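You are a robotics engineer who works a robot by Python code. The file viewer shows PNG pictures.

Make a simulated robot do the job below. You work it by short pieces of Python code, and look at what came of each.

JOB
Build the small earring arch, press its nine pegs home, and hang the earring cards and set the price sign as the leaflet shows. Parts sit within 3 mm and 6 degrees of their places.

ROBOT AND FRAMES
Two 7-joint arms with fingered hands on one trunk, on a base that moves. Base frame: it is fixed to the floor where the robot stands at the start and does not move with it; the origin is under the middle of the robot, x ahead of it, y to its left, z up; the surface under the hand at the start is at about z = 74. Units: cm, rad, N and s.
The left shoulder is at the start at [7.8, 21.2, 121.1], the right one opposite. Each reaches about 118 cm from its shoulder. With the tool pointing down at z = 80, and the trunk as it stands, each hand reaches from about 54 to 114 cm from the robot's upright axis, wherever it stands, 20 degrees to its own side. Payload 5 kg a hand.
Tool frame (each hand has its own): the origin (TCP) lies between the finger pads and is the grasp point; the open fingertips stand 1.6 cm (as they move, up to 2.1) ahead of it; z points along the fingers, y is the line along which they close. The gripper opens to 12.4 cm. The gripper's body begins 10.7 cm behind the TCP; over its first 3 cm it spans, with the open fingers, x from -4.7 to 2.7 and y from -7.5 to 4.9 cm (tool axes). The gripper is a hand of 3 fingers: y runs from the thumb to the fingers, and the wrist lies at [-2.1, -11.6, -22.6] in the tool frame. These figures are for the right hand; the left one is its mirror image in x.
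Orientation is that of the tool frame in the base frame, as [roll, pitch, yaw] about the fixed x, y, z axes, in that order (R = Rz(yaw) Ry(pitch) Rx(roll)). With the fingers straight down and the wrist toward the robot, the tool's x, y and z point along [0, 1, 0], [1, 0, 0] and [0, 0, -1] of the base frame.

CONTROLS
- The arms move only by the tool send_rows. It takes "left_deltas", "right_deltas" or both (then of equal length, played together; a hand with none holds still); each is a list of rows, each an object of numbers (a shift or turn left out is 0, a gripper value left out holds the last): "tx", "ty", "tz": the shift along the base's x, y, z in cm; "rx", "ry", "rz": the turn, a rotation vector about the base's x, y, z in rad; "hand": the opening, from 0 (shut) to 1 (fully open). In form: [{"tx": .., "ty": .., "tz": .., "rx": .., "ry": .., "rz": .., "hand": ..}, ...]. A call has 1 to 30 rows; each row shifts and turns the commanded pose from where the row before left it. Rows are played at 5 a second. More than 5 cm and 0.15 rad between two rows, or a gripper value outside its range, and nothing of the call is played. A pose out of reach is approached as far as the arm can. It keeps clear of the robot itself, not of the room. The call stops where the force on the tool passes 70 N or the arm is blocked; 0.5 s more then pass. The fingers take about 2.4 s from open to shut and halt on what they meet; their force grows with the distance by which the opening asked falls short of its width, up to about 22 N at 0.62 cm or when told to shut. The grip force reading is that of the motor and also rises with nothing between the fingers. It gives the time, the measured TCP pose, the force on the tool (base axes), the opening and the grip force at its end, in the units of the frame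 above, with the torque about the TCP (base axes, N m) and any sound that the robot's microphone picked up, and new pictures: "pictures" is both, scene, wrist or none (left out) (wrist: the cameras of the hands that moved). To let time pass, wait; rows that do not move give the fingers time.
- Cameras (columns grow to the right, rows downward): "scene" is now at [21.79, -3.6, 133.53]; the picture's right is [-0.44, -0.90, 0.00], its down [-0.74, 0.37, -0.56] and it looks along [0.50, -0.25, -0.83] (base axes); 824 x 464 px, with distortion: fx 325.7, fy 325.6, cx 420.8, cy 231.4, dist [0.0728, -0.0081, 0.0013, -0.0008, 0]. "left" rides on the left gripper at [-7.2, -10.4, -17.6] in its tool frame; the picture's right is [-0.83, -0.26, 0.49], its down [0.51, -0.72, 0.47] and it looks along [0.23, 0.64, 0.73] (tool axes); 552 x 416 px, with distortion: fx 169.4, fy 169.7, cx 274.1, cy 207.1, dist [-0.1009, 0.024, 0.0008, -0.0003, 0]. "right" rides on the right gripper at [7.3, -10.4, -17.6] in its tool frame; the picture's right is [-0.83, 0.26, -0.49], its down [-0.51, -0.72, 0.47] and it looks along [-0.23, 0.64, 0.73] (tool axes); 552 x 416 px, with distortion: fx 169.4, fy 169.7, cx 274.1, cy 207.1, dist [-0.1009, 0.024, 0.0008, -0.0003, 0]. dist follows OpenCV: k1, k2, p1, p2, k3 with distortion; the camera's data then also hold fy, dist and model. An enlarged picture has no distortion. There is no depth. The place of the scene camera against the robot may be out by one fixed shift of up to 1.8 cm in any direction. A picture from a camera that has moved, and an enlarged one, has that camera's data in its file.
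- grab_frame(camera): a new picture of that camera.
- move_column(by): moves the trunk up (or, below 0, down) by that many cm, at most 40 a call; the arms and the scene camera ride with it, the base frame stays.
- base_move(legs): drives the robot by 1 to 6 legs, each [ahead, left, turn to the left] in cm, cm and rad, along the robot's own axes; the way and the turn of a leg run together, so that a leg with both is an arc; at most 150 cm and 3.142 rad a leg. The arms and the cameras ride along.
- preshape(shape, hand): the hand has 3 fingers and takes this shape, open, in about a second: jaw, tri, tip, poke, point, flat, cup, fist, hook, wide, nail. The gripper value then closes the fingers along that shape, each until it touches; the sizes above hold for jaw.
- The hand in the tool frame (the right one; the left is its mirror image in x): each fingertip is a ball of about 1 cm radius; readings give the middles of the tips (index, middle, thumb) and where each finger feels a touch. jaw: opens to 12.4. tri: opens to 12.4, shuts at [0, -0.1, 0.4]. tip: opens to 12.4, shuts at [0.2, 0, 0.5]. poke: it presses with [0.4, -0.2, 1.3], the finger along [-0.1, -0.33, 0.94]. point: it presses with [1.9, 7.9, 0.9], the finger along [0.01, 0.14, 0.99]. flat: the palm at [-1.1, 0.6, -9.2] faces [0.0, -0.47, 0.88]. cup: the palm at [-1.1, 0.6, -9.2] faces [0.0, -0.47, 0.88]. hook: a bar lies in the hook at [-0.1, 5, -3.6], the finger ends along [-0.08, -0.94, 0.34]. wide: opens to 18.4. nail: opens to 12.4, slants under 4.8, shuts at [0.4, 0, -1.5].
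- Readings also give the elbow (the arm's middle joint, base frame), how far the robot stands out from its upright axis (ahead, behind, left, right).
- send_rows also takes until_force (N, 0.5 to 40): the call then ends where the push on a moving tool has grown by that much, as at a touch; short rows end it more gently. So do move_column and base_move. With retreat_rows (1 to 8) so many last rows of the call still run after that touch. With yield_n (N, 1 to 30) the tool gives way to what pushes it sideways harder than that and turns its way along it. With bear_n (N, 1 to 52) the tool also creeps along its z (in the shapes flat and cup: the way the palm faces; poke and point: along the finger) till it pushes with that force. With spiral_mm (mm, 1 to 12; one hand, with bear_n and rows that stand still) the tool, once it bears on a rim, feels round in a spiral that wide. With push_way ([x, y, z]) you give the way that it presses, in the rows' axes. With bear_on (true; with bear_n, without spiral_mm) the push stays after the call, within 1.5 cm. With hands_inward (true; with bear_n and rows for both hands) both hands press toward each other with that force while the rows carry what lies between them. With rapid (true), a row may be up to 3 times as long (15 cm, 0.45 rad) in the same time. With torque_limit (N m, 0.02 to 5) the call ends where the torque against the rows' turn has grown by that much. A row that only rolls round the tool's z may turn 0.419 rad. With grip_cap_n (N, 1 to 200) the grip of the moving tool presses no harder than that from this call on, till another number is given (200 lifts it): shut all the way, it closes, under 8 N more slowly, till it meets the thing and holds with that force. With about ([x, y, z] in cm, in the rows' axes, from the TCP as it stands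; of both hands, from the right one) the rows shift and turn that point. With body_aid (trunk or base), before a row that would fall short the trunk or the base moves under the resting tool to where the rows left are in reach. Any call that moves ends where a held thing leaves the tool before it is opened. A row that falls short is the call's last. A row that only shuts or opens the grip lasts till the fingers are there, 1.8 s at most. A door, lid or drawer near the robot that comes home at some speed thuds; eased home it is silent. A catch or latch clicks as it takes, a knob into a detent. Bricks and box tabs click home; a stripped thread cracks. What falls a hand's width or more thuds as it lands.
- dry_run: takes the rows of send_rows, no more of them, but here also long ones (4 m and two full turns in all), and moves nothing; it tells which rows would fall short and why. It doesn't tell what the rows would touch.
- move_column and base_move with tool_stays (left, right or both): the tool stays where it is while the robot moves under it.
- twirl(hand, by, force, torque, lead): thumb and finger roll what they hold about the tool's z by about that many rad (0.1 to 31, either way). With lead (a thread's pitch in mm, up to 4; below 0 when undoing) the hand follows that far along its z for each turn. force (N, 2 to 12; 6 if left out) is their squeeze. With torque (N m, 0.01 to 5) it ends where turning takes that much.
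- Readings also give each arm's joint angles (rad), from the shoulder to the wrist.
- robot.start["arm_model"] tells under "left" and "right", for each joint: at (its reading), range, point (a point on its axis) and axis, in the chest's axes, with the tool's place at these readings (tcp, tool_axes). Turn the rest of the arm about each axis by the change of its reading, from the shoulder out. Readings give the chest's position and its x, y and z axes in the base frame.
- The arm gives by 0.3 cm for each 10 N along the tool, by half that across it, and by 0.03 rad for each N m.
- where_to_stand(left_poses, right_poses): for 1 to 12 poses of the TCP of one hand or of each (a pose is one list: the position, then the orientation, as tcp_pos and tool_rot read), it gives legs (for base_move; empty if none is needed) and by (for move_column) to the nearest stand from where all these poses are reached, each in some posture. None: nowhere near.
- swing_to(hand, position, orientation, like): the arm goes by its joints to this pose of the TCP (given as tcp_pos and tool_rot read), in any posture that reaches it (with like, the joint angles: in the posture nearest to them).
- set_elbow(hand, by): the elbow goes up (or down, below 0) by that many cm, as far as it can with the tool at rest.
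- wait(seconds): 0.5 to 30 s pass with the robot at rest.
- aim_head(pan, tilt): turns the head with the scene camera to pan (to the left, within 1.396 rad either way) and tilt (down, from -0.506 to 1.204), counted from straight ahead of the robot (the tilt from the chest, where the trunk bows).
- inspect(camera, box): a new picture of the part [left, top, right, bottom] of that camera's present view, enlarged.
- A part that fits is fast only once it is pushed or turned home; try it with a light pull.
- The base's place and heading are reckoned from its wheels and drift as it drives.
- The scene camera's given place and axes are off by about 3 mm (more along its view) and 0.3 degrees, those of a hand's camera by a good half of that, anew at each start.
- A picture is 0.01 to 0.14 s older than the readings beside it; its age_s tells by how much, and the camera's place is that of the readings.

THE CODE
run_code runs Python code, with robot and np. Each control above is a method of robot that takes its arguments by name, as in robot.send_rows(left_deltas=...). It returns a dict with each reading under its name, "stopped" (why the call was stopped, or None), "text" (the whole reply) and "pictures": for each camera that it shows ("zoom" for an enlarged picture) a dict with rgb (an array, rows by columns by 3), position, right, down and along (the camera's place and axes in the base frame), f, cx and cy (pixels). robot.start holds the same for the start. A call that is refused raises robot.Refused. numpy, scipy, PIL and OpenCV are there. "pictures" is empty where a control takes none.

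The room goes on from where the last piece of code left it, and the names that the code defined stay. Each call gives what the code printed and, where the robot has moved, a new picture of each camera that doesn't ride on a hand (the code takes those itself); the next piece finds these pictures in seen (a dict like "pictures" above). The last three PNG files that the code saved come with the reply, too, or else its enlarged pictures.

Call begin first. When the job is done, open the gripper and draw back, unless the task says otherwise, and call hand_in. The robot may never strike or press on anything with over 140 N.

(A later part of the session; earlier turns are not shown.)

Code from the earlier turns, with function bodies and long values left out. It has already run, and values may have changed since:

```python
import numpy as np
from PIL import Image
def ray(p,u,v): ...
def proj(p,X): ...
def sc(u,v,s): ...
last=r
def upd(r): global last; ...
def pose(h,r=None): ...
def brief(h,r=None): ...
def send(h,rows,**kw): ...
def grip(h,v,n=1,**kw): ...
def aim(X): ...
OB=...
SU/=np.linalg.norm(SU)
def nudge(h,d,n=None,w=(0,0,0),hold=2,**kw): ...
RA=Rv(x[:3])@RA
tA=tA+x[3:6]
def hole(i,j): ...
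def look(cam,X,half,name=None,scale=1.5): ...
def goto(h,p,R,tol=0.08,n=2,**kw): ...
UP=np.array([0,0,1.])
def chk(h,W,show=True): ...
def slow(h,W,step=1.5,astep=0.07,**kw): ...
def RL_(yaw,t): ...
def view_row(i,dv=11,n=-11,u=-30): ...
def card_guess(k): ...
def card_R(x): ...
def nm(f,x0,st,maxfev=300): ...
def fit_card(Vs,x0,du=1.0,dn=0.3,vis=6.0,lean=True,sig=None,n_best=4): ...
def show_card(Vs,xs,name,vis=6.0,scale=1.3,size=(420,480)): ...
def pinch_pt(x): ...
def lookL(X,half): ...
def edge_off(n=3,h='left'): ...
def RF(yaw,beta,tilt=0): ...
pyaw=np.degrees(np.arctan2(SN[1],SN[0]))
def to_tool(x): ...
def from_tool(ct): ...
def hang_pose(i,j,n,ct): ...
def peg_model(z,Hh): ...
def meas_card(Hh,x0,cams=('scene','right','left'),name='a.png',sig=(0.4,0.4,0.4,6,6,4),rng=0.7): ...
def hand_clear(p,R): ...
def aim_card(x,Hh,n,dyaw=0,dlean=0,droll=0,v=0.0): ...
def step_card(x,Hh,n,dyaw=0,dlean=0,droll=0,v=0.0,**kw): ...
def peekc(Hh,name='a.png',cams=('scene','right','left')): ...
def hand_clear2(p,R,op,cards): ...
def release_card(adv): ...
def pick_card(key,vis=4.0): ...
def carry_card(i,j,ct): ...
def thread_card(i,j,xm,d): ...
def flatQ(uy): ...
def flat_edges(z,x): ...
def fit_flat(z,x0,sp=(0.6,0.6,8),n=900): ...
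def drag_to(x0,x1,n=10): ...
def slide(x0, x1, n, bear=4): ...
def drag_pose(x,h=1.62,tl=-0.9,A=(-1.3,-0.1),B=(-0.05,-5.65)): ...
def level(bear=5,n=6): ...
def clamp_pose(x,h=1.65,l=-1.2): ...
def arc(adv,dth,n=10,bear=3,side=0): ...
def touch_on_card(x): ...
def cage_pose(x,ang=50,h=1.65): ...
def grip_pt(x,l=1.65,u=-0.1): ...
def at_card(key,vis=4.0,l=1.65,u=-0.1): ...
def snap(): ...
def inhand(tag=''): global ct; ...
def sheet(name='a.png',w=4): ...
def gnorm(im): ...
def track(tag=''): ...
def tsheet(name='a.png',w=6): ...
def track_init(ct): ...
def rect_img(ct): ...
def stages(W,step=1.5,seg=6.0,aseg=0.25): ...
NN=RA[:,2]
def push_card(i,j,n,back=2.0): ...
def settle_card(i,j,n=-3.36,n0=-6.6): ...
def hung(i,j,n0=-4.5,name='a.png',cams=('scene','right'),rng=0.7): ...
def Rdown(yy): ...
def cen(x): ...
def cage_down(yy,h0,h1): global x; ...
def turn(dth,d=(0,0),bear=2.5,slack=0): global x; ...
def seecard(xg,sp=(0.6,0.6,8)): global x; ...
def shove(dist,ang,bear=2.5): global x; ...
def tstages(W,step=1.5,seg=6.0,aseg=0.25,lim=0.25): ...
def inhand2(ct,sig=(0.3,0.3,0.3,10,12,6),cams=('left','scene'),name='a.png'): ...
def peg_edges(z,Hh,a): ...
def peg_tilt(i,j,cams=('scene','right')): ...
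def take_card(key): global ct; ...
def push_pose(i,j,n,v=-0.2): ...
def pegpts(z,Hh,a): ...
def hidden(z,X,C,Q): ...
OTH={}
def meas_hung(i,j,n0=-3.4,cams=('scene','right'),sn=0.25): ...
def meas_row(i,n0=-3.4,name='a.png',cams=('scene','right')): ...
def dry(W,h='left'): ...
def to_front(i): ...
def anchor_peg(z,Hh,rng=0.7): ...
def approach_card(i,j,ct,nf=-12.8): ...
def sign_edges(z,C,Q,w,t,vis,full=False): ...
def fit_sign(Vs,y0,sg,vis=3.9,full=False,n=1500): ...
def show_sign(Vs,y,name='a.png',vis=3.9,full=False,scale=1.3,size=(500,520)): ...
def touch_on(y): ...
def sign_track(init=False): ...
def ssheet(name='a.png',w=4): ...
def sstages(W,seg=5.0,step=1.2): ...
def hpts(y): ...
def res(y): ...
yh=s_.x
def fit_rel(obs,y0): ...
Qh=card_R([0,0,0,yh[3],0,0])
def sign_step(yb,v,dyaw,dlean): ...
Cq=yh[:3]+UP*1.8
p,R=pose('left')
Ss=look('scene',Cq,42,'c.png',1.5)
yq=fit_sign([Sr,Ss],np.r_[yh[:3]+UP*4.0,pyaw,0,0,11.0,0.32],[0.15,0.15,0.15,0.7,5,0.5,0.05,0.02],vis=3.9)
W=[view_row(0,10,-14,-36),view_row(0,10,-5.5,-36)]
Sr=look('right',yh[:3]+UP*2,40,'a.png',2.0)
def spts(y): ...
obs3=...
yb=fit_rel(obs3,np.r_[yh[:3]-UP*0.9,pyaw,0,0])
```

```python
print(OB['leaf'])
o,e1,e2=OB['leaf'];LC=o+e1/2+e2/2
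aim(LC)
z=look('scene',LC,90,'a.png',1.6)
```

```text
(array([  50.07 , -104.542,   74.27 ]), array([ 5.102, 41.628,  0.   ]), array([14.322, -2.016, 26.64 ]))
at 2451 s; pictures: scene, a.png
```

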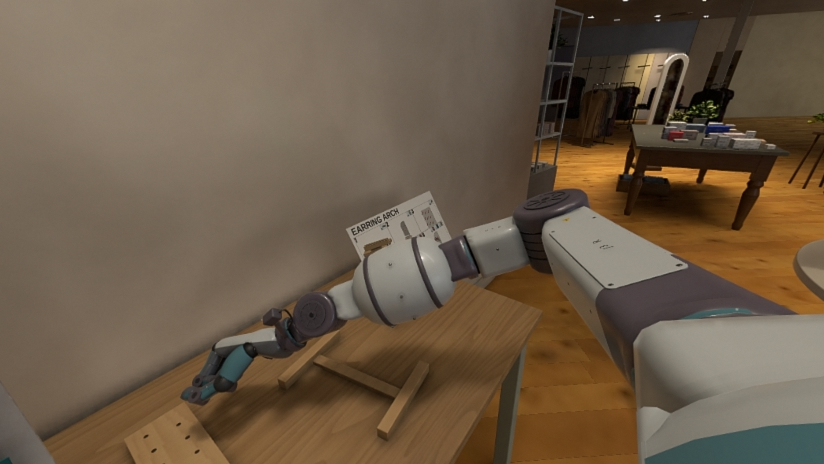

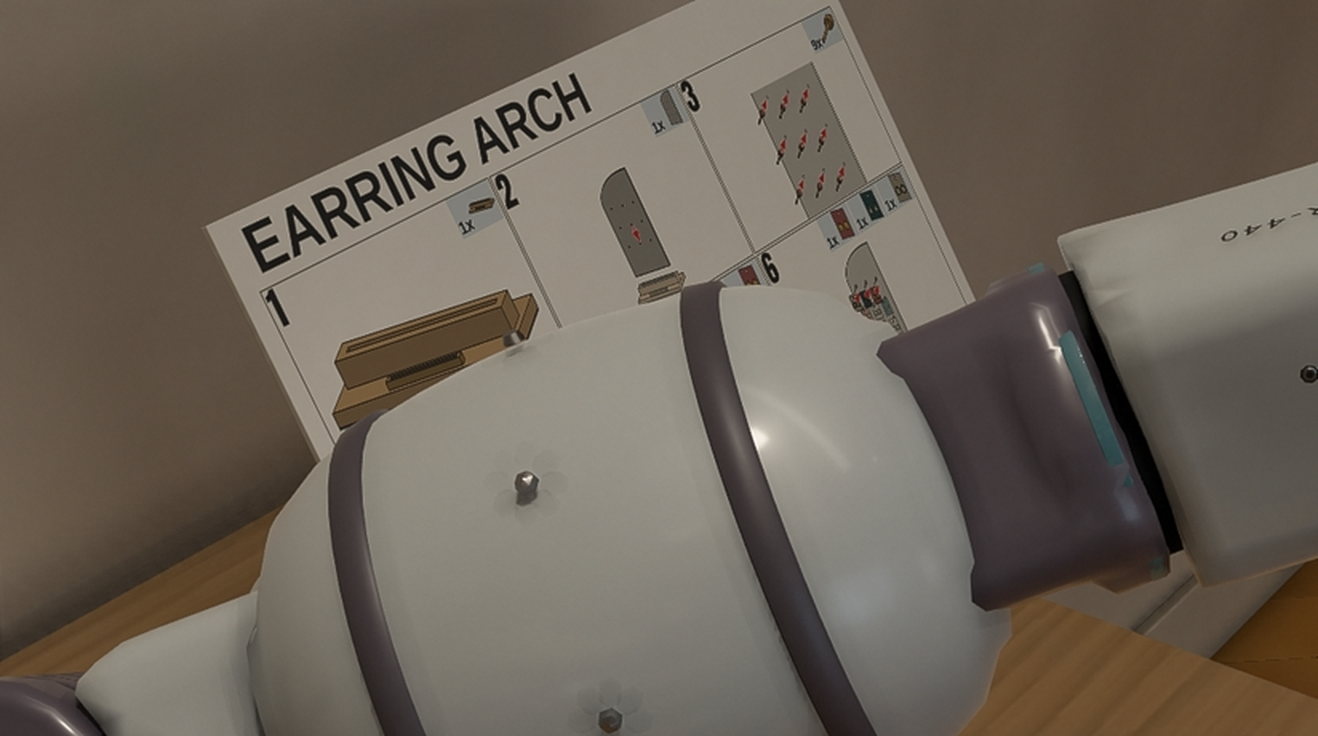

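```python
aim([72,10,88])
OTH.update({(0,j):-3.3 for j in range(3)});OTH.update({(1,j):-3.42 for j in range(3)});OTH.update({(2,j):-3.52 for j in range(3)})
YY={}
slow('right',[view_row(0,9,-11,-33)],2.5,0.1);YY[0]=meas_row(0,-3.3,'a.png')
slow('right',[view_row(1,9,-11,-33)],2.5,0.1);YY[1]=meas_row(1,-3.4,'b.png')
slow('right',[view_row(2,9,-11,-33)],2.5,0.1);YY[2]=meas_row(2,-3.5,'c.png')
```

```text
R p[ 58.89 -17.97  82.05] rot[-3.086 -0.875  1.45 ] F[0.3, -0.1, -0.4] M[-0.01, 0.0, -0.01] op11.89 gf0.1 q[ 2.02  1.23 -2.    1.92  1.41 -0.1   1.08]
(0, 0) n -3.31 yaw -0.4 lean -1.6 roll -0.6 | peg left 0.1 up -1.8 [-0.05  0.12 -0.07  0.  ] score 0.53
(0, 1) n -3.17 yaw 0.5 lean -2.0 roll -0.6 | peg left 1.1 up -1.9 [-0.06  0.12 -0.06  0.01] score 0.53
(0, 2) n -3.34 yaw -0.7 lean -1.8 roll 1.5 | peg left 1.5 up -2.2 [ 0.11  0.16 -0.07  0.03] score 0.53
R p[ 58.87 -18.04  91.7 ] rot[-3.089 -0.876  1.443] F[0.9, -0.3, 0.3] M[0.0, -0.01, 0.01] op11.89 gf0.0 q[ 2.13  1.31 -1.91  2.01  1.49 -0.27  1.08]
(1, 0) n -3.42 yaw 0.3 lean -1.9 roll -0.6 | peg left 0.7 up -1.2 [-0.08  0.18 -0.21  0.14] score 0.52
(1, 1) n -3.29 yaw 0.0 lean -1.8 roll -1.5 | peg left 0.4 up -3.0 [-0.14  0.15 -0.27  0.14] score 0.52
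(1, 2) n -3.38 yaw -0.7 lean -1.8 roll 2.2 | peg left -1.0 up -2.3 [ 0.03  0.13 -0.07  0.03] score 0.48
R p[ 58.53 -17.96 100.89] rot[-3.089 -0.876  1.443] F[-0.1, -0.2, -0.5] M[-0.02, 0.01, 0.0] op11.89 gf0.1 q[ 2.28  1.35 -1.87  2.06  1.6  -0.43  1.06]
(2, 0) n -3.59 yaw -0.5 lean -1.7 roll -1.5 | peg left 1.2 up -2.7 [-0.11  0.1  -0.16  0.14] score 0.51
(2, 1) n -3.39 yaw -0.1 lean -1.8 roll 0.9 | peg left 0.9 up -3.4 [ 0.04  0.16 -0.11  0.18] score 0.5
(2, 2) n -3.47 yaw 0.0 lean -1.7 roll -1.8 | peg left 0.3 up -2.3 [-0.04  0.15 -0.11  0.19] score 0.5
at 2457 s; pictures: scene, a.png, b.png, c.png
```

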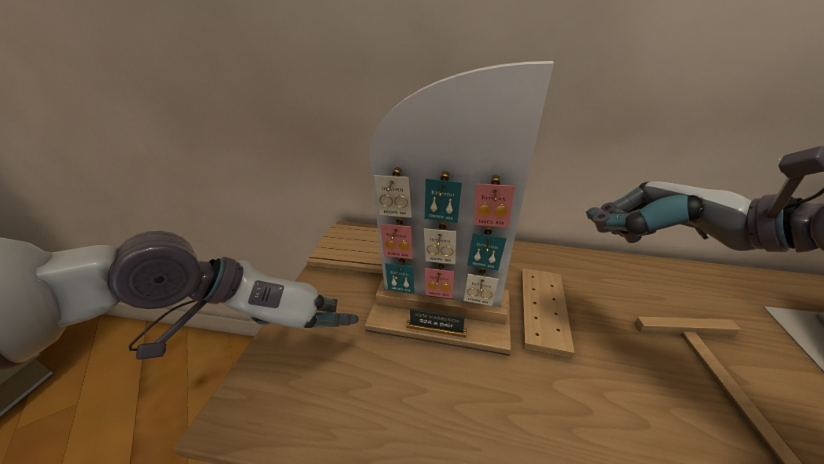

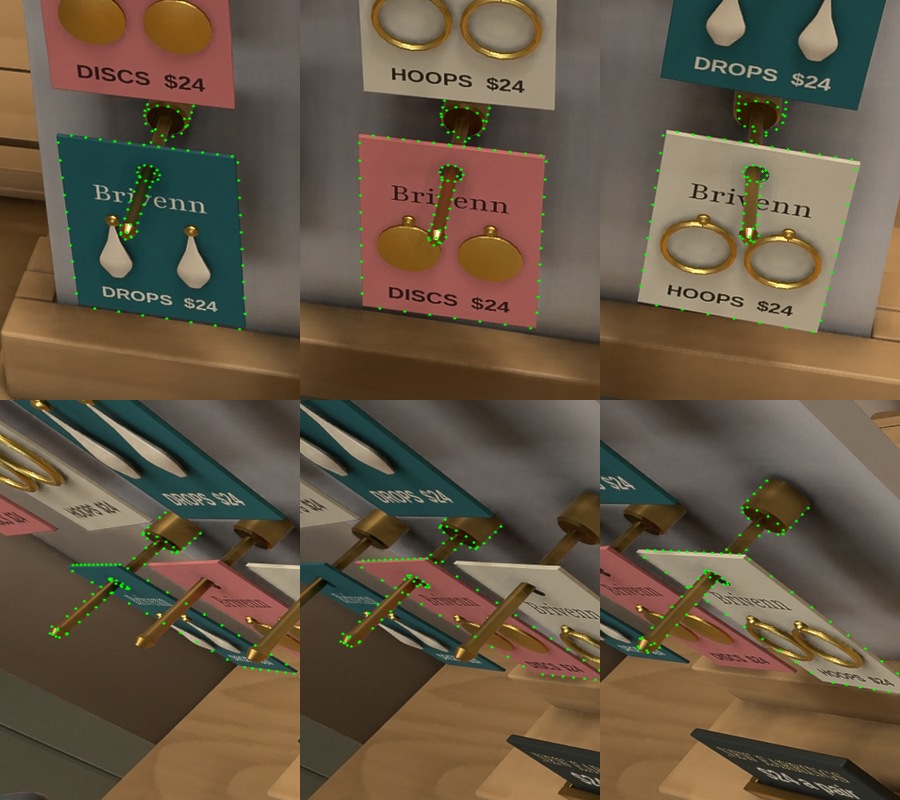

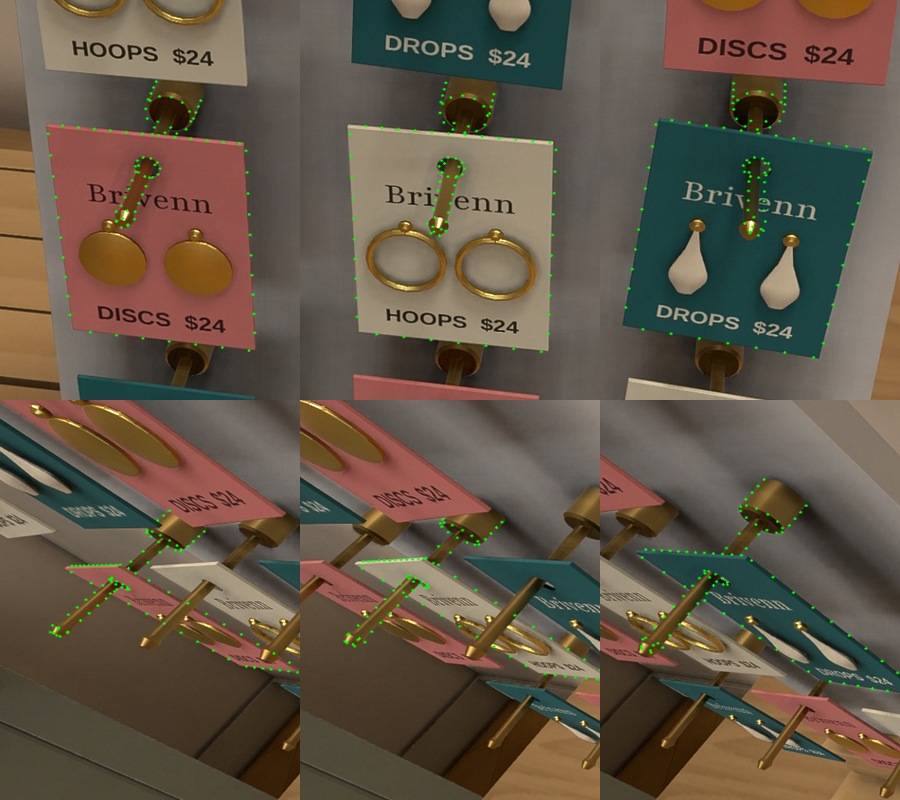

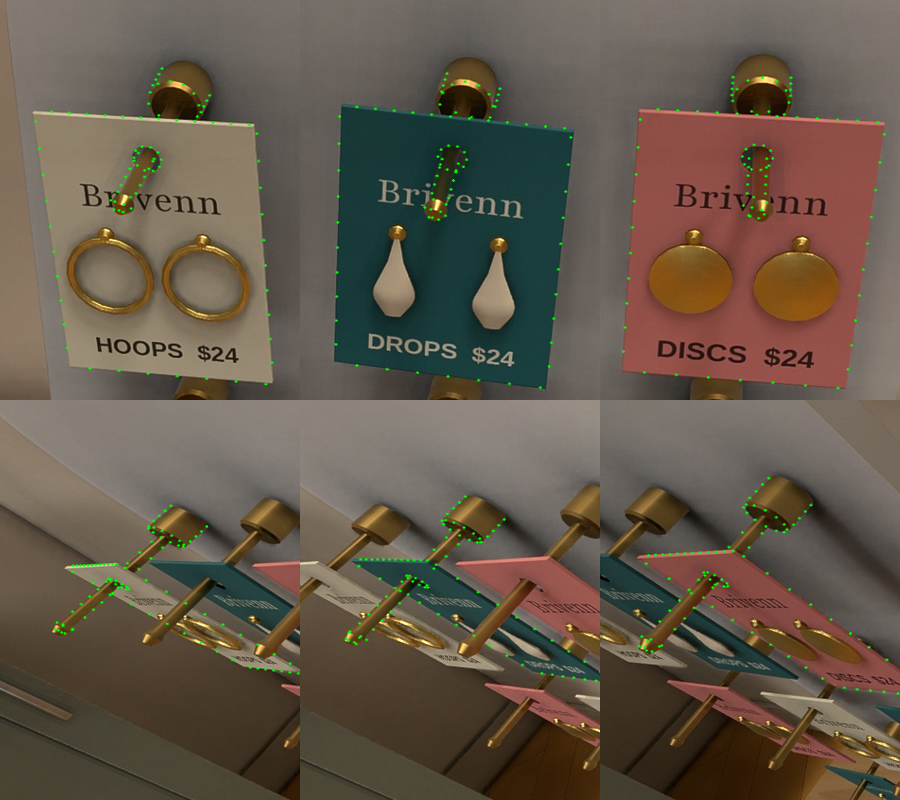

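```python
slow('right',[view_row(0,9,-11,-33)],3.5,0.1)
grip('left',0.47,4,grip_cap_n=1.5);F=np.array(last['left_fingertips']);print(F,last['left_opening'])
Re=RL_(pyaw,58)
def edge_pose(i,j,n,u=0.0,v=-1.35):
    F=np.array(last['left_fingertips']);return hole(i,j)+RA@[u,v,n]-Re@((F[0]+F[2])/2),Re
W=[(edge_pose(0,0,-11)[0]+SU*8,Re),edge_pose(0,1,-10),edge_pose(0,1,-6.0,0.1)];chk('left',W)
slow('left',W,2.5,0.1);goto('left',*W[-1],step=0.5)
zl=look('left',hole(0,1)-NN*4-UP*2,75,'a.png',1.8);zs=look('scene',hole(0,1)-NN*4-UP*2,50,'b.png',1.3)
```

```text
R p[ 58.92 -18.17  82.03] rot[-3.085 -0.87   1.449] F[-0.3, 0.3, -0.6] M[0.01, 0.01, 0.01] op11.89 gf0.1 q[ 2.03  1.24 -2.    1.92  1.41 -0.1   1.07]
[[ 0.04  3.97  0.48]
 [ 1.28 -0.44 -5.67]
 [ 0.02 -4.1   0.43]] 5.9
[ 1.54  1.28 -1.34  2.3   0.74 -0.35 -0.67] 0.0 {'pegs': (6.3, 'pip', 0)}
[ 1.45  0.91 -1.25  2.33  0.44 -0.72 -0.43] 0.0 {'panel': (11.9, 'pip'), 'pegs': (5.3, 'pip', 2)}
[ 1.5   0.87 -1.26  2.24  0.5  -0.68 -0.47] 0.0 {'panel': (7.9, 'pip'), 'pegs': (1.8, 'pip', 2)}
L p[57.81  5.97 89.34] rot[-3.135 -1.011 -0.144] F[-0.1, 0.4, 1.5] M[-0.01, 0.03, -0.01] op5.89 gf0.1 q[ 1.53  0.88 -1.3   2.23  0.5  -0.67 -0.45]
at 2465 s; pictures: scene, a.png, b.png
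```

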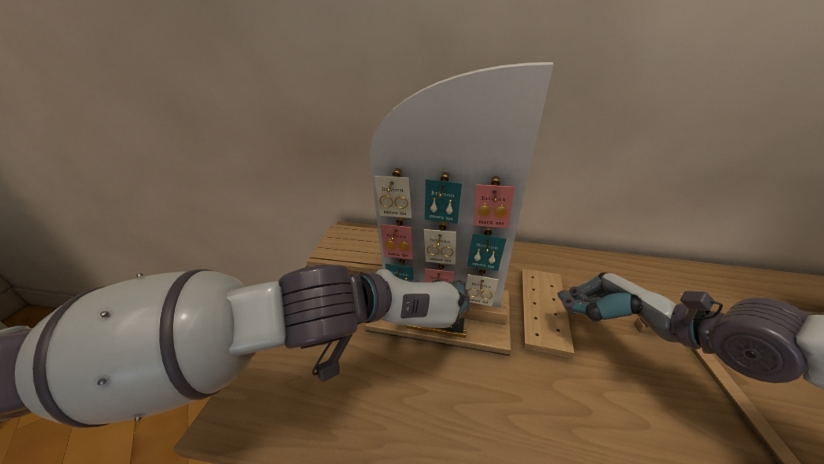

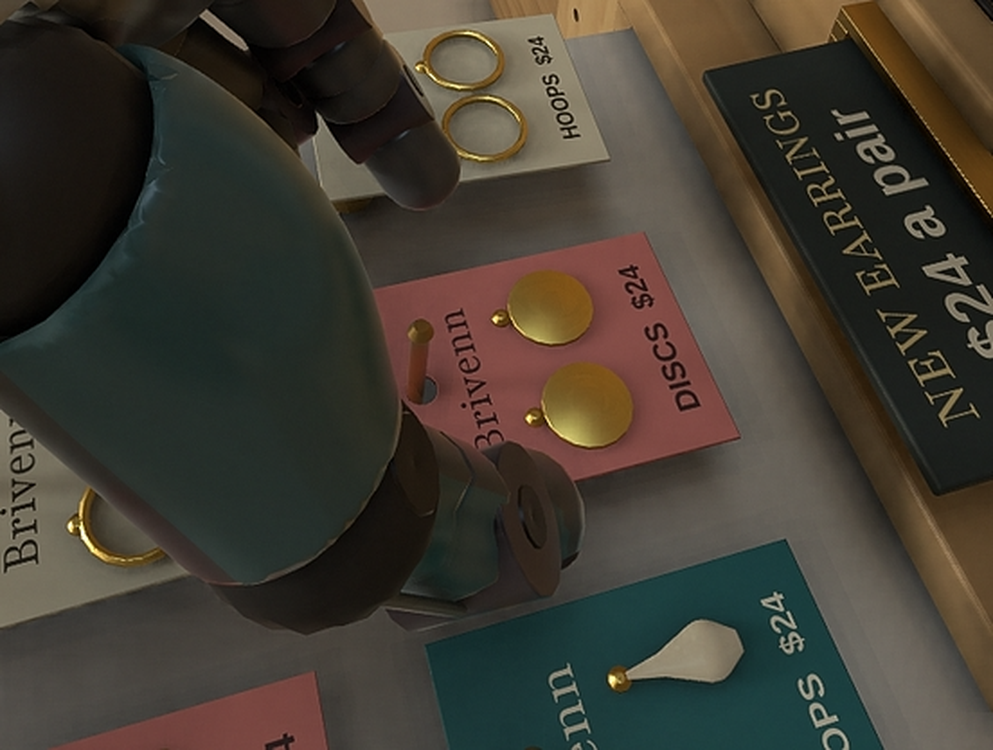

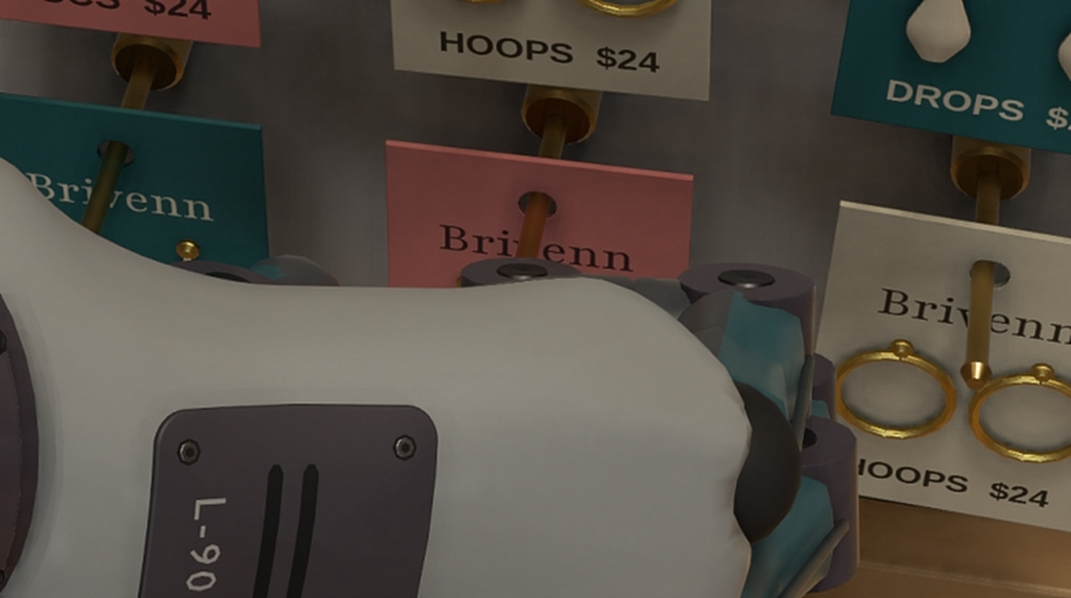

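```python
H01=hole(0,1)
def pc(z,uv,s,n):
    o,d=ray(z,*sc(*uv,s));t=((H01+NN*n-o)@NN)/(d@NN);return (RA.T@(o+d*t-H01)).round(2)
for nm_,uv,n in [('pinkR',(645,233),-3.05),('pinkR',(375,289),-3.25),('pinkL',(740,437),-3.05),('pinkL',(580,479),-3.15),('tealR',(784,540),-3.2),('tealR',(425,646),-3.4),('creamL',(610,160),-3.2),('creamL',(325,203),-3.4)]: print(nm_,pc(zl,uv,1.8,n))
for nm_,uv,n in [('pinkTL',(386,141),-3.15),('pinkTR',(693,176),-3.15),('tealTR',(262,124),-3.3),('creamTL',(841,200),-3.3)]: print(nm_,pc(zs,uv,1.3,n))
p,R=pose('left');print([(RA.T@(p+R@np.array(t)-H01)).round(2) for t in last['left_fingertips']]);print([(proj(zl,[p+R@np.array(t)])[0]*1.8).round() for t in last['left_fingertips']])
```

```text
pinkR [-2.94 -6.88 -3.05]
pinkR [-2.85  0.02 -3.25]
pinkL [ 2.53 -6.93 -3.05]
pinkL [ 2.58 -3.22 -3.15]
tealR [ 4.8  -6.82 -3.2 ]
tealR [ 4.93  0.69 -3.4 ]
creamL [-5.22 -6.77 -3.2 ]
creamL [-5.46  0.73 -3.4 ]
pinkTL [ 2.89  0.59 -3.15]
pinkTR [-2.62  0.71 -3.15]
tealTR [ 5.12  0.76 -3.3 ]
creamTL [-5.23  0.74 -3.3 ]
[array([-3.92, -1.25, -5.96]), array([  0.52,   3.1 , -10.45]), array([ 4.15, -1.27, -5.99])]
[array([417., 173.]), array([217., 269.]), array([524., 527.])]
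at 2465 s; pictures: none, as the robot has not moved
```

```python
grip('left',0.445,5);print(last['left_fingertips'],last['left_opening'])
goto('left',*edge_pose(0,1,-5.2,-0.02),step=0.4);p,R=pose('left');print([(RA.T@(p+R@np.array(t)-H01)).round(2) for t in last['left_fingertips']])
r=nudge('left',NN*1.3,n=8,hold=2,until_force=2);brief('left')
zl=look('left',hole(0,1)-NN*3.5-UP*2,60,'a.png',1.6);zs=look('scene',hole(0,1)-NN*4-UP*1,50,'b.png',1.2)
```

```text
[[0.03, 3.68, 0.57], [1.28, -0.44, -5.67], [-0.08, -3.91, 0.35]] 5.32
[array([-3.79, -1.22, -4.91]), array([ 0.35,  3.2 , -9.47]), array([ 3.8 , -1.21, -5.14])]
L p[59.73  5.51 89.32] rot[ 3.134 -1.014 -0.132] F[-0.5, -0.6, 0.3] M[-0.02, 0.01, 0.0] op5.32 gf0.1 q[ 1.54  0.86 -1.3   2.18  0.52 -0.64 -0.48]
at 2470 s; pictures: scene, a.png, b.png
```

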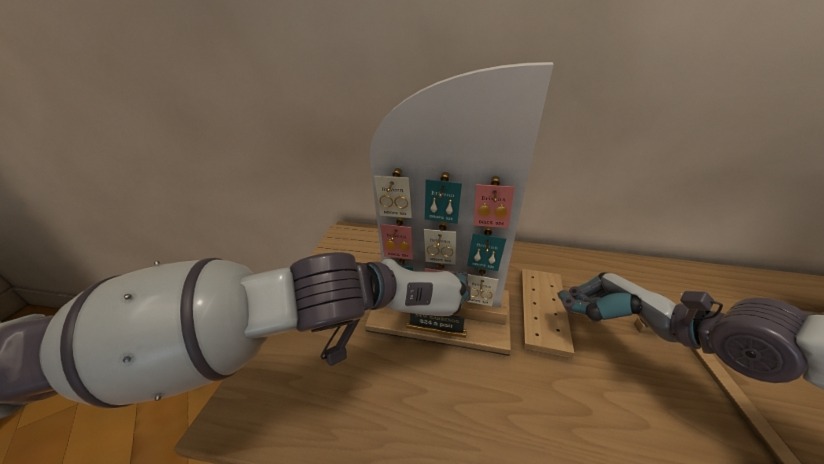

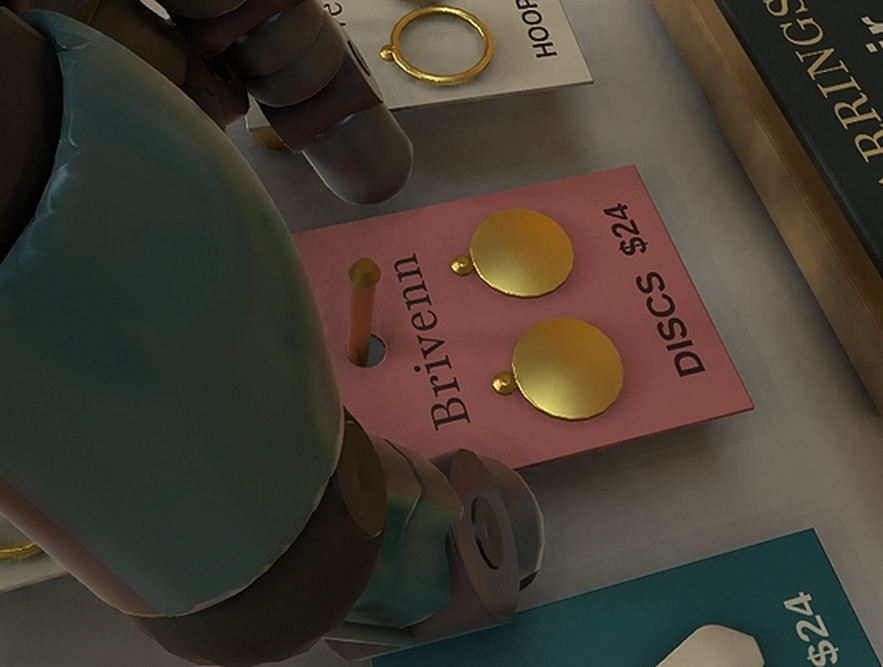

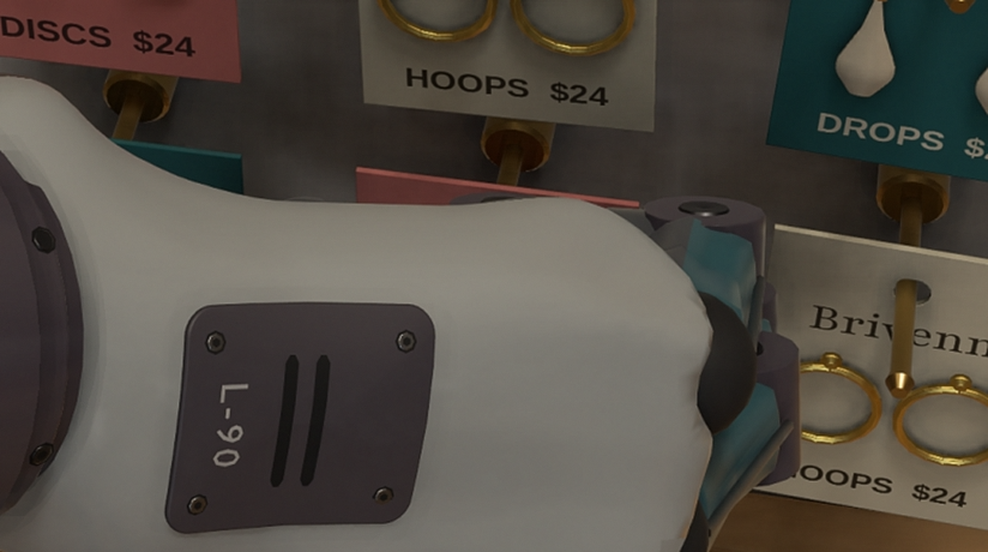

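```python
r=nudge('left',NN*0.8,n=6,hold=2,until_force=2);brief('left')
z1=look('left',hole(0,1)-NN*3.5-UP*2,60)
r=send('left',[{'hand':0.40},{},{},{},{},{}],grip_cap_n=1.5);brief('left');print(r['left_fingertips'])
z2=look('left',hole(0,1)-NN*3.5-UP*2,60);zr=look('right',hole(0,1)-NN*3.5-UP*1,50,'b.png',1.5)
Image.fromarray(np.hstack([z1['rgb'],z2['rgb']])).resize((1435,541)).save('a.png')
```

```text
L p[60.57  5.38 89.41] rot[ 3.134 -1.014 -0.132] F[-0.6, 0.2, -0.6] M[0.02, 0.02, -0.04] op5.32 gf0.1 q[ 1.57  0.85 -1.31  2.16  0.53 -0.63 -0.47]
L p[60.57  5.39 89.41] rot[ 3.134 -1.014 -0.132] F[0.1, -0.1, 0.0] M[0.02, 0.02, -0.01] op5.06 gf0.1 q[ 1.57  0.85 -1.31  2.16  0.53 -0.63 -0.47]
[[0.04, 3.36, 0.47], [1.28, -0.44, -5.67], [0.03, -3.67, 0.46]]
at 2473 s; pictures: scene, b.png, a.png
```

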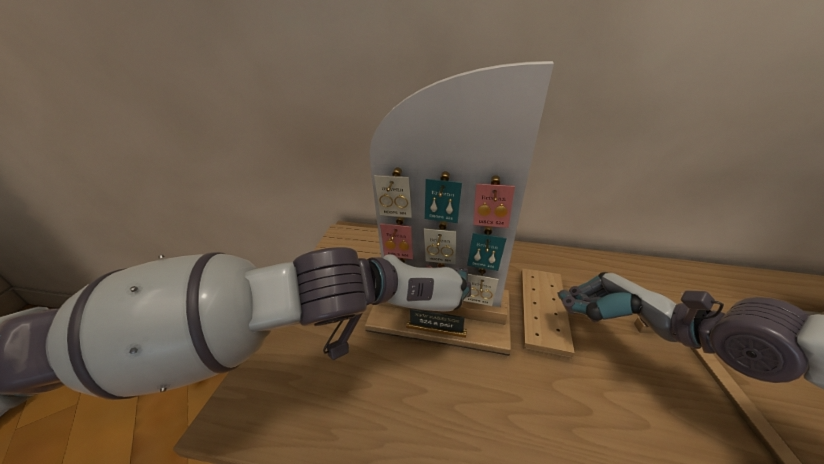

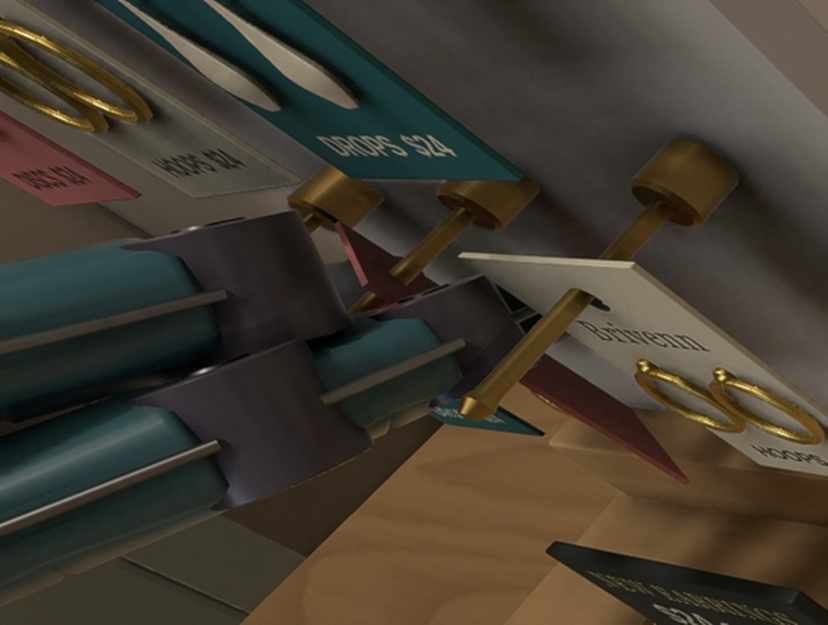

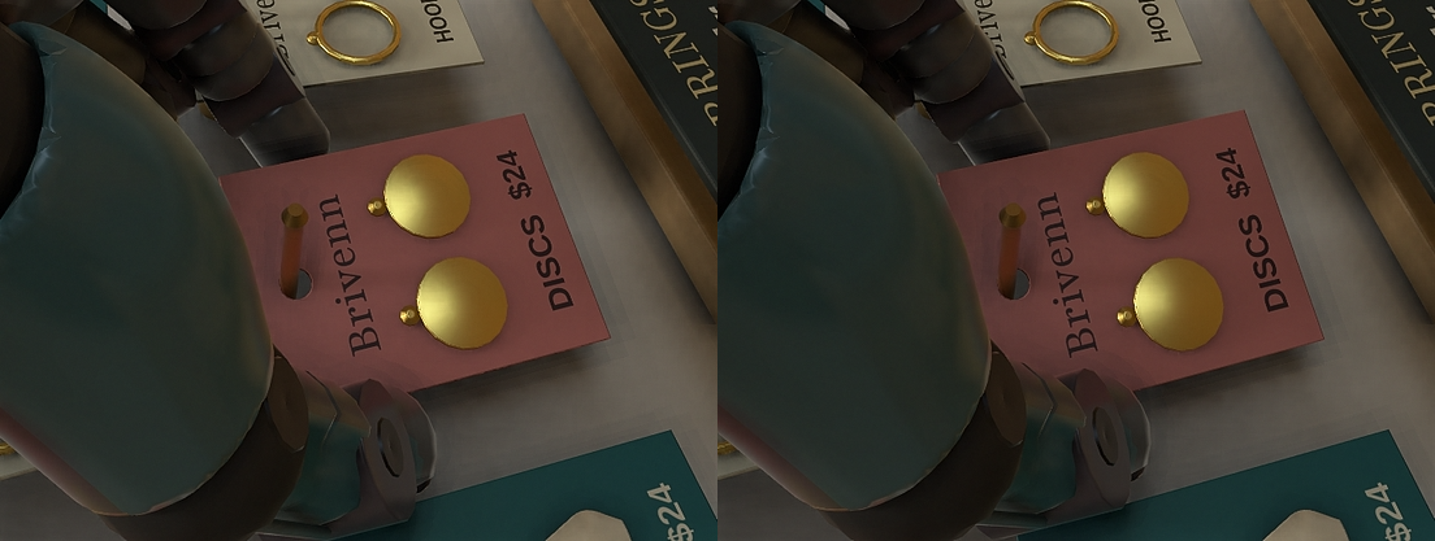

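```python
r=send('left',[{'hand':0.455},{},{},{}]);print(r['left_fingertips'])
r=nudge('left',-NN*2.8,n=14,hold=1,until_force=2);r=nudge('left',-NN*3.5,n=4,hold=1);brief('left')
upd(robot.wait(seconds=2));peekc(hole(0,1),'a.png')
```

```text
[[0.04, 3.79, 0.55], [1.28, -0.44, -5.67], [-0.03, -3.89, 0.43]]
L p[54.25  6.3  89.3 ] rot[ 3.129 -1.016 -0.127] F[-0.6, 0.1, -1.0] M[-0.01, 0.03, 0.01] op5.55 gf0.1 q[ 1.48  0.91 -1.28  2.31  0.44 -0.7  -0.41]
at 2481 s; pictures: scene, a.png
```

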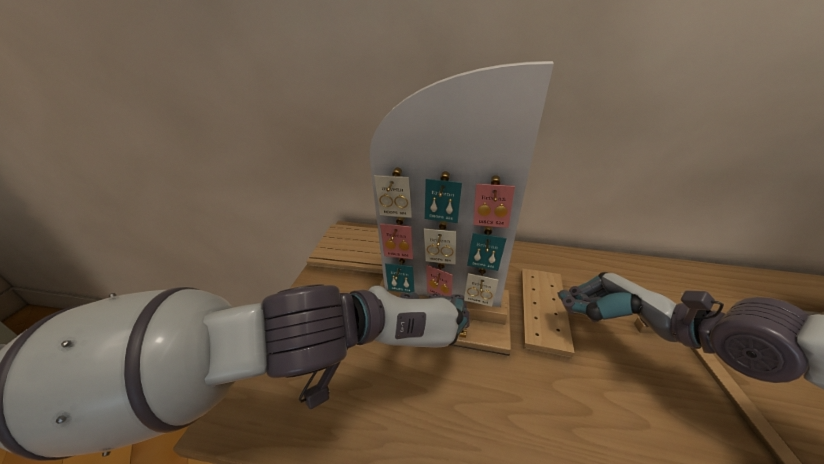

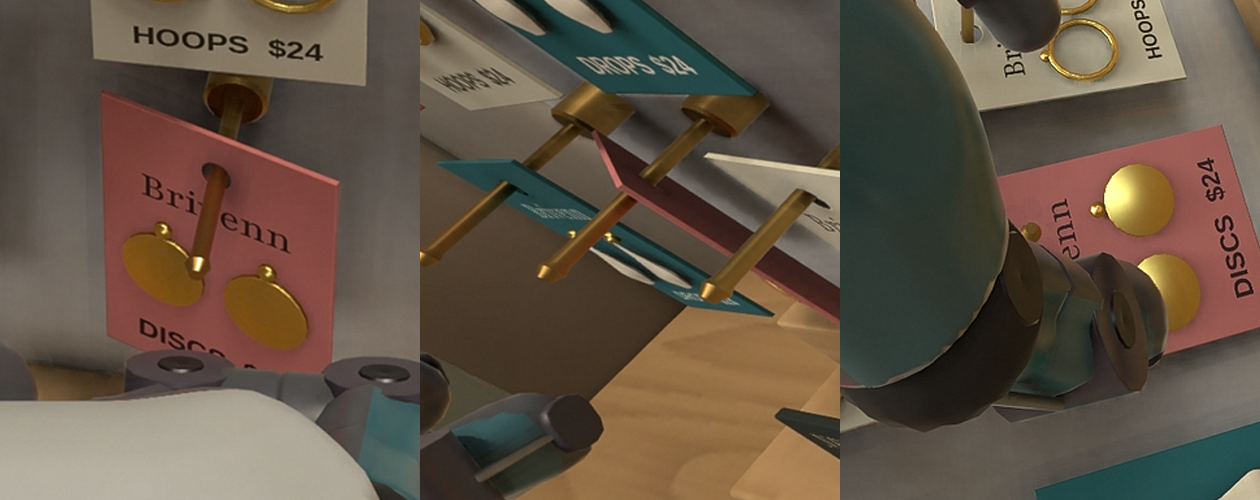

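```python
grip('left',0.325,5);F=np.array(last['left_fingertips']);print(F,last['left_opening'])
Rn=RL_(pyaw,88)
def nail_pose(i,j,n,u=0.1,v=-0.7):
    F=np.array(last['left_fingertips']);c=(F[0]+F[2])/2+np.array([0,0,1.02]);return hole(i,j)+RA@[u,v,n-0.07]-Rn@c,Rn
W=[nail_pose(0,1,-8.0),nail_pose(0,1,-5.5)];chk('left',W+[nail_pose(0,1,-3.0)])
slow('left',W,1.5,0.08);goto('left',*W[-1],step=0.5)
d=nail_pose(0,1,-3.05)[0]-pose('left')[0];r=nudge('left',d,n=16,hold=3,until_force=2);brief('left')
peekc(hole(0,1),'a.png');zl=look('left',hole(0,1)-NN*3.5-UP*1.5,55,'b.png',1.6)
```

```text
[[-0.02  3.04  0.52]
 [ 1.28 -0.44 -5.67]
 [ 0.06 -3.06  0.29]] 4.24
[ 1.01  0.85 -1.02  2.28 -0.39 -0.45 -0.35] 0.0 {'table': (6.5, 'cam'), 'panel': (11.4, 'pip'), 'pegs': (4.8, 'pip', 2)}
[ 1.05  0.83 -1.03  2.23 -0.36 -0.43 -0.35] 0.0 {'table': (6.5, 'cam'), 'panel': (9.3, 'pip'), 'pegs': (2.8, 'pip', 2)}
[ 1.1   0.81 -1.04  2.18 -0.33 -0.41 -0.35] 0.0 {'table': (6.5, 'cam'), 'panel': (6.8, 'pip'), 'pegs': (0.7, 'pip', 2)}
L p[56.93  6.17 89.71] rot[-3.059 -1.537 -0.216] F[0.2, 0.1, 0.0] M[-0.03, -0.01, 0.03] op4.24 gf0.1 q[ 1.07  0.84 -1.05  2.23 -0.38 -0.44 -0.32]
L p[59.52  5.93 89.58] rot[ 3.098 -1.534 -0.097] F[0.1, -0.9, 0.3] M[0.0, -0.06, 0.0] op4.04 gf1.2 q[ 1.11  0.82 -1.06  2.18 -0.36 -0.4  -0.32]
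at 2491 s; pictures: scene, a.png, b.png
```

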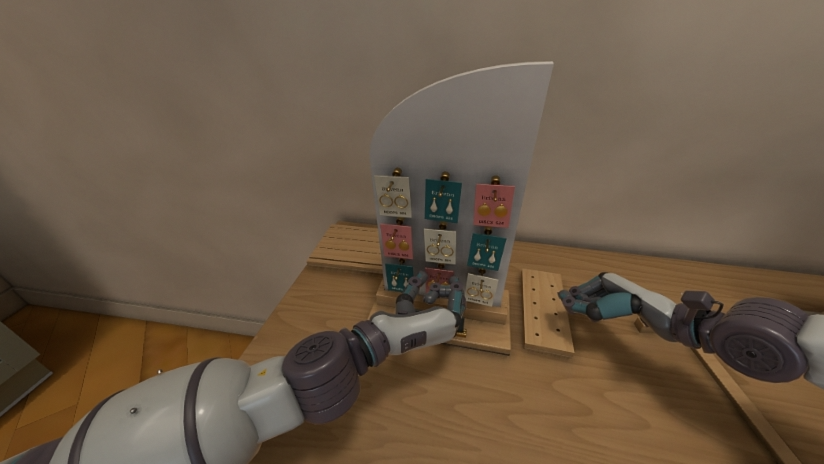

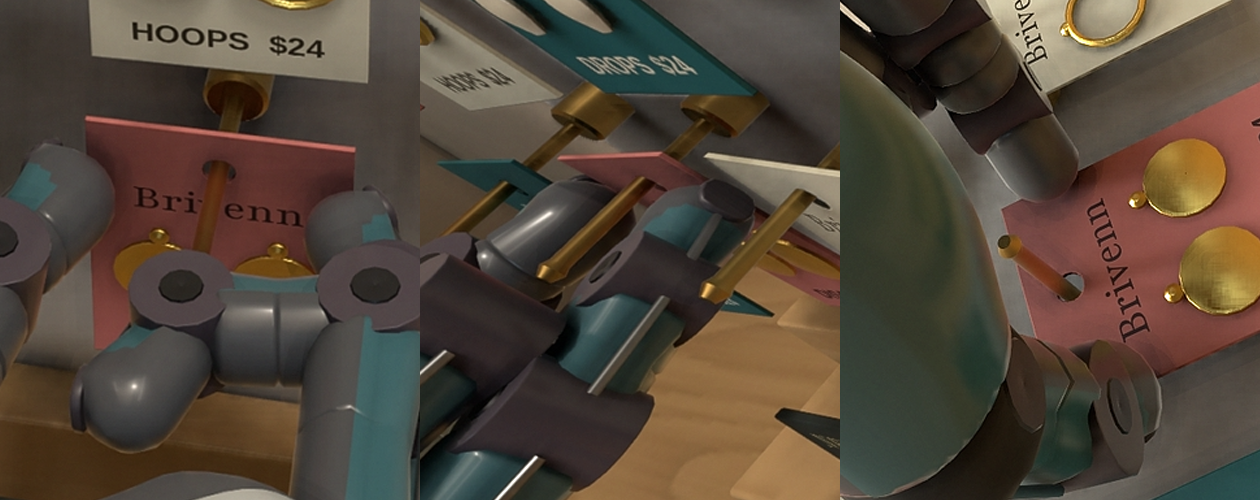

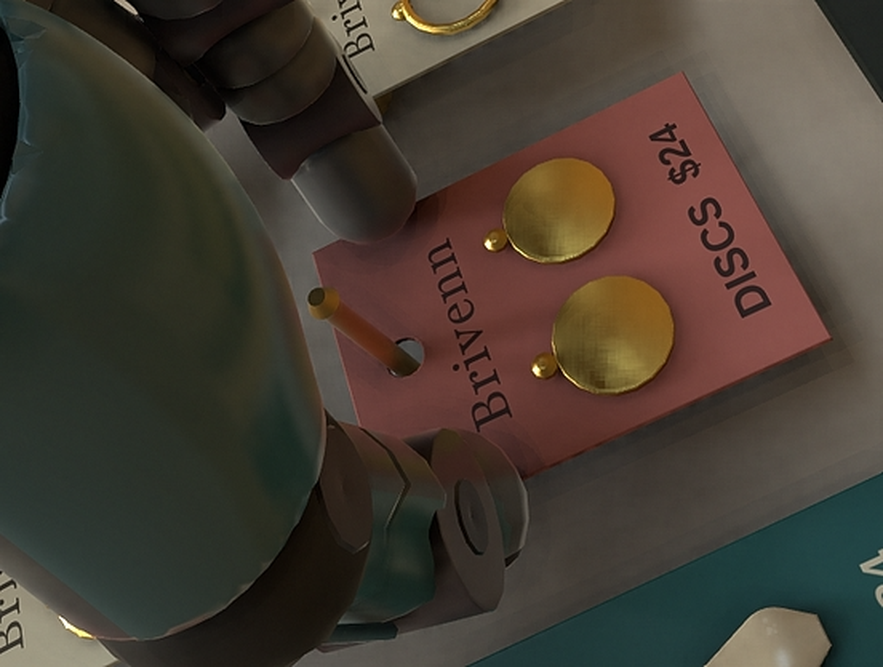

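```python
r=nudge('left',NN*0.12,n=1,hold=1)
for hv in (0.26,0.215):
    r=send('left',[{'hand':hv},{},{},{},{}],grip_cap_n=1.5);print(hv,r['left_opening'],r['left_grip_force'],r['left_fingertips'],r.get('left_touch'))
peekc(hole(0,1),'a.png')
```

```text
0.26 3.53 1.3 [[-0.07, 2.7, 0.52], [1.31, -0.34, -5.82], [-0.02, -2.65, 0.27]] None
0.215 3.37 1.3 [[-0.07, 2.47, 0.53], [1.28, -0.58, -6.06], [-0.02, -2.65, 0.27]] [[0.58, 2.68, 1.52], None, None]
at 2494 s; pictures: scene, a.png
```

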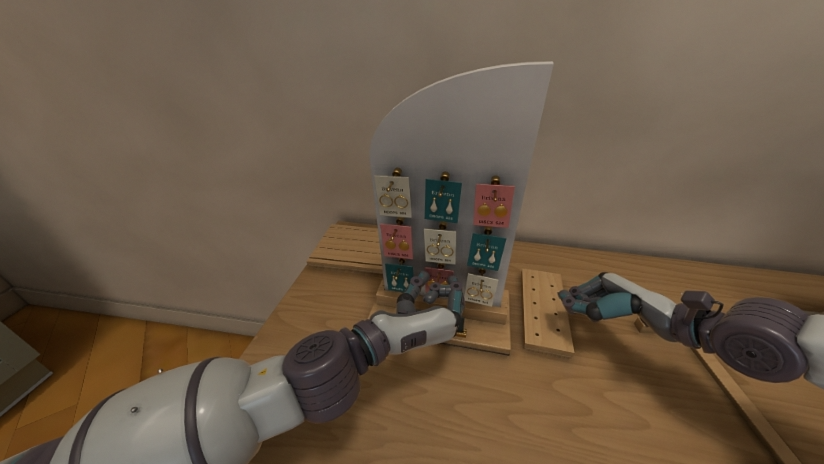

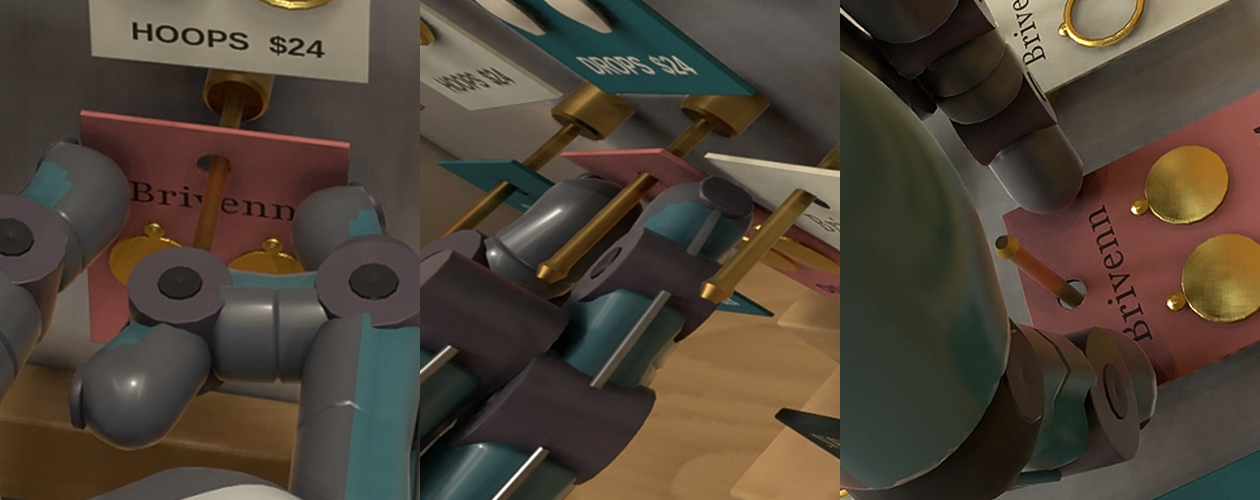

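```python
r=send('left',[{},{},{},{}],grip_cap_n=2.0);print(r['left_opening'],r['left_grip_force'],r['left_fingertips'],r.get('left_touch'))
r=nudge('left',-NN*0.8,n=8,hold=2,until_force=3);brief('left');print(r['left_fingertips'])
peekc(hole(0,1),'a.png')
```

```text
3.12 1.5 [[-0.15, 2.45, 0.51], [1.25, -0.45, -6.16], [0.04, -2.56, 0.25]] [[0.27, 2.53, 1.5], None, None]
L p[58.81  5.97 89.72] rot[ 3.098 -1.534 -0.097] F[-0.3, -0.4, -0.2] M[-0.01, 0.0, -0.01] op3.09 gf2.1 q[ 1.09  0.82 -1.05  2.19 -0.36 -0.41 -0.32] left_touch:[[0.19, 2.61, 1.52], None, [0.58, -2.9, 1.4]]
[[-0.15, 2.45, 0.51], [1.25, -0.45, -6.16], [0.04, -2.56, 0.25]]
at 2497 s; pictures: scene, a.png
```

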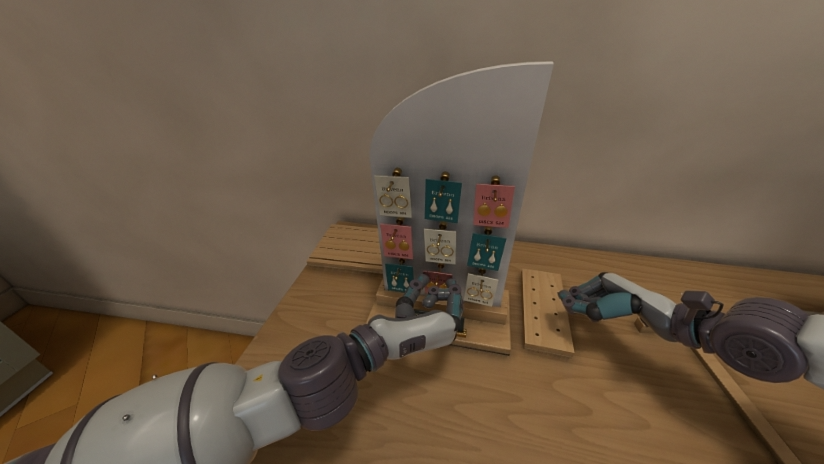

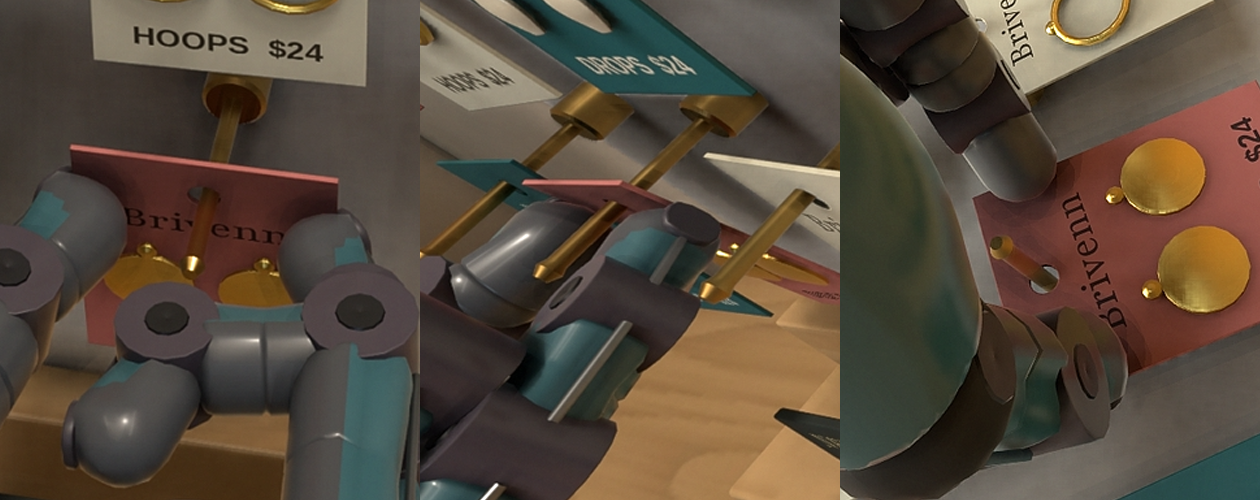

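```python
r=nudge('left',-SU*0.3,n=3,hold=1,until_force=2.5)
r=send('left',[{'hand':0.3},{},{},{}]);r=nudge('left',-NN*1.0,n=6,hold=0);r=nudge('left',-NN*3.5,n=4,hold=1);brief('left')
grip('left',0.14,3,grip_cap_n=6);slow('left',[push_pose(0,1,-9.5)],1.5,0.08);upd(robot.wait(seconds=2))
OTH[(0,1)]=-3.9;y,im=meas_hung(0,1,-3.9,sn=0.4);Image.fromarray(im).save('a.png')
```

```text
L p[53.9   6.32 89.63] rot[ 3.098 -1.534 -0.097] F[-0.5, -0.9, 0.2] M[0.0, -0.03, 0.01] op3.64 gf0.0 q[ 1.02  0.86 -1.05  2.29 -0.43 -0.46 -0.31]
L p[52.92  6.21 90.38] rot[ 3.14  -1.012 -0.101] F[-0.2, -0.7, 0.2] M[-0.02, 0.02, -0.02] op1.57 gf0.1 q[ 1.46  0.9  -1.24  2.36  0.4  -0.79 -0.38]
(0, 1) n -3.71 yaw -0.0 lean -1.6 roll 1.6 | peg left 1.2 up -2.1 [-0.01  0.08 -0.15  0.07] score 0.46
at 2508 s; pictures: scene, a.png
```

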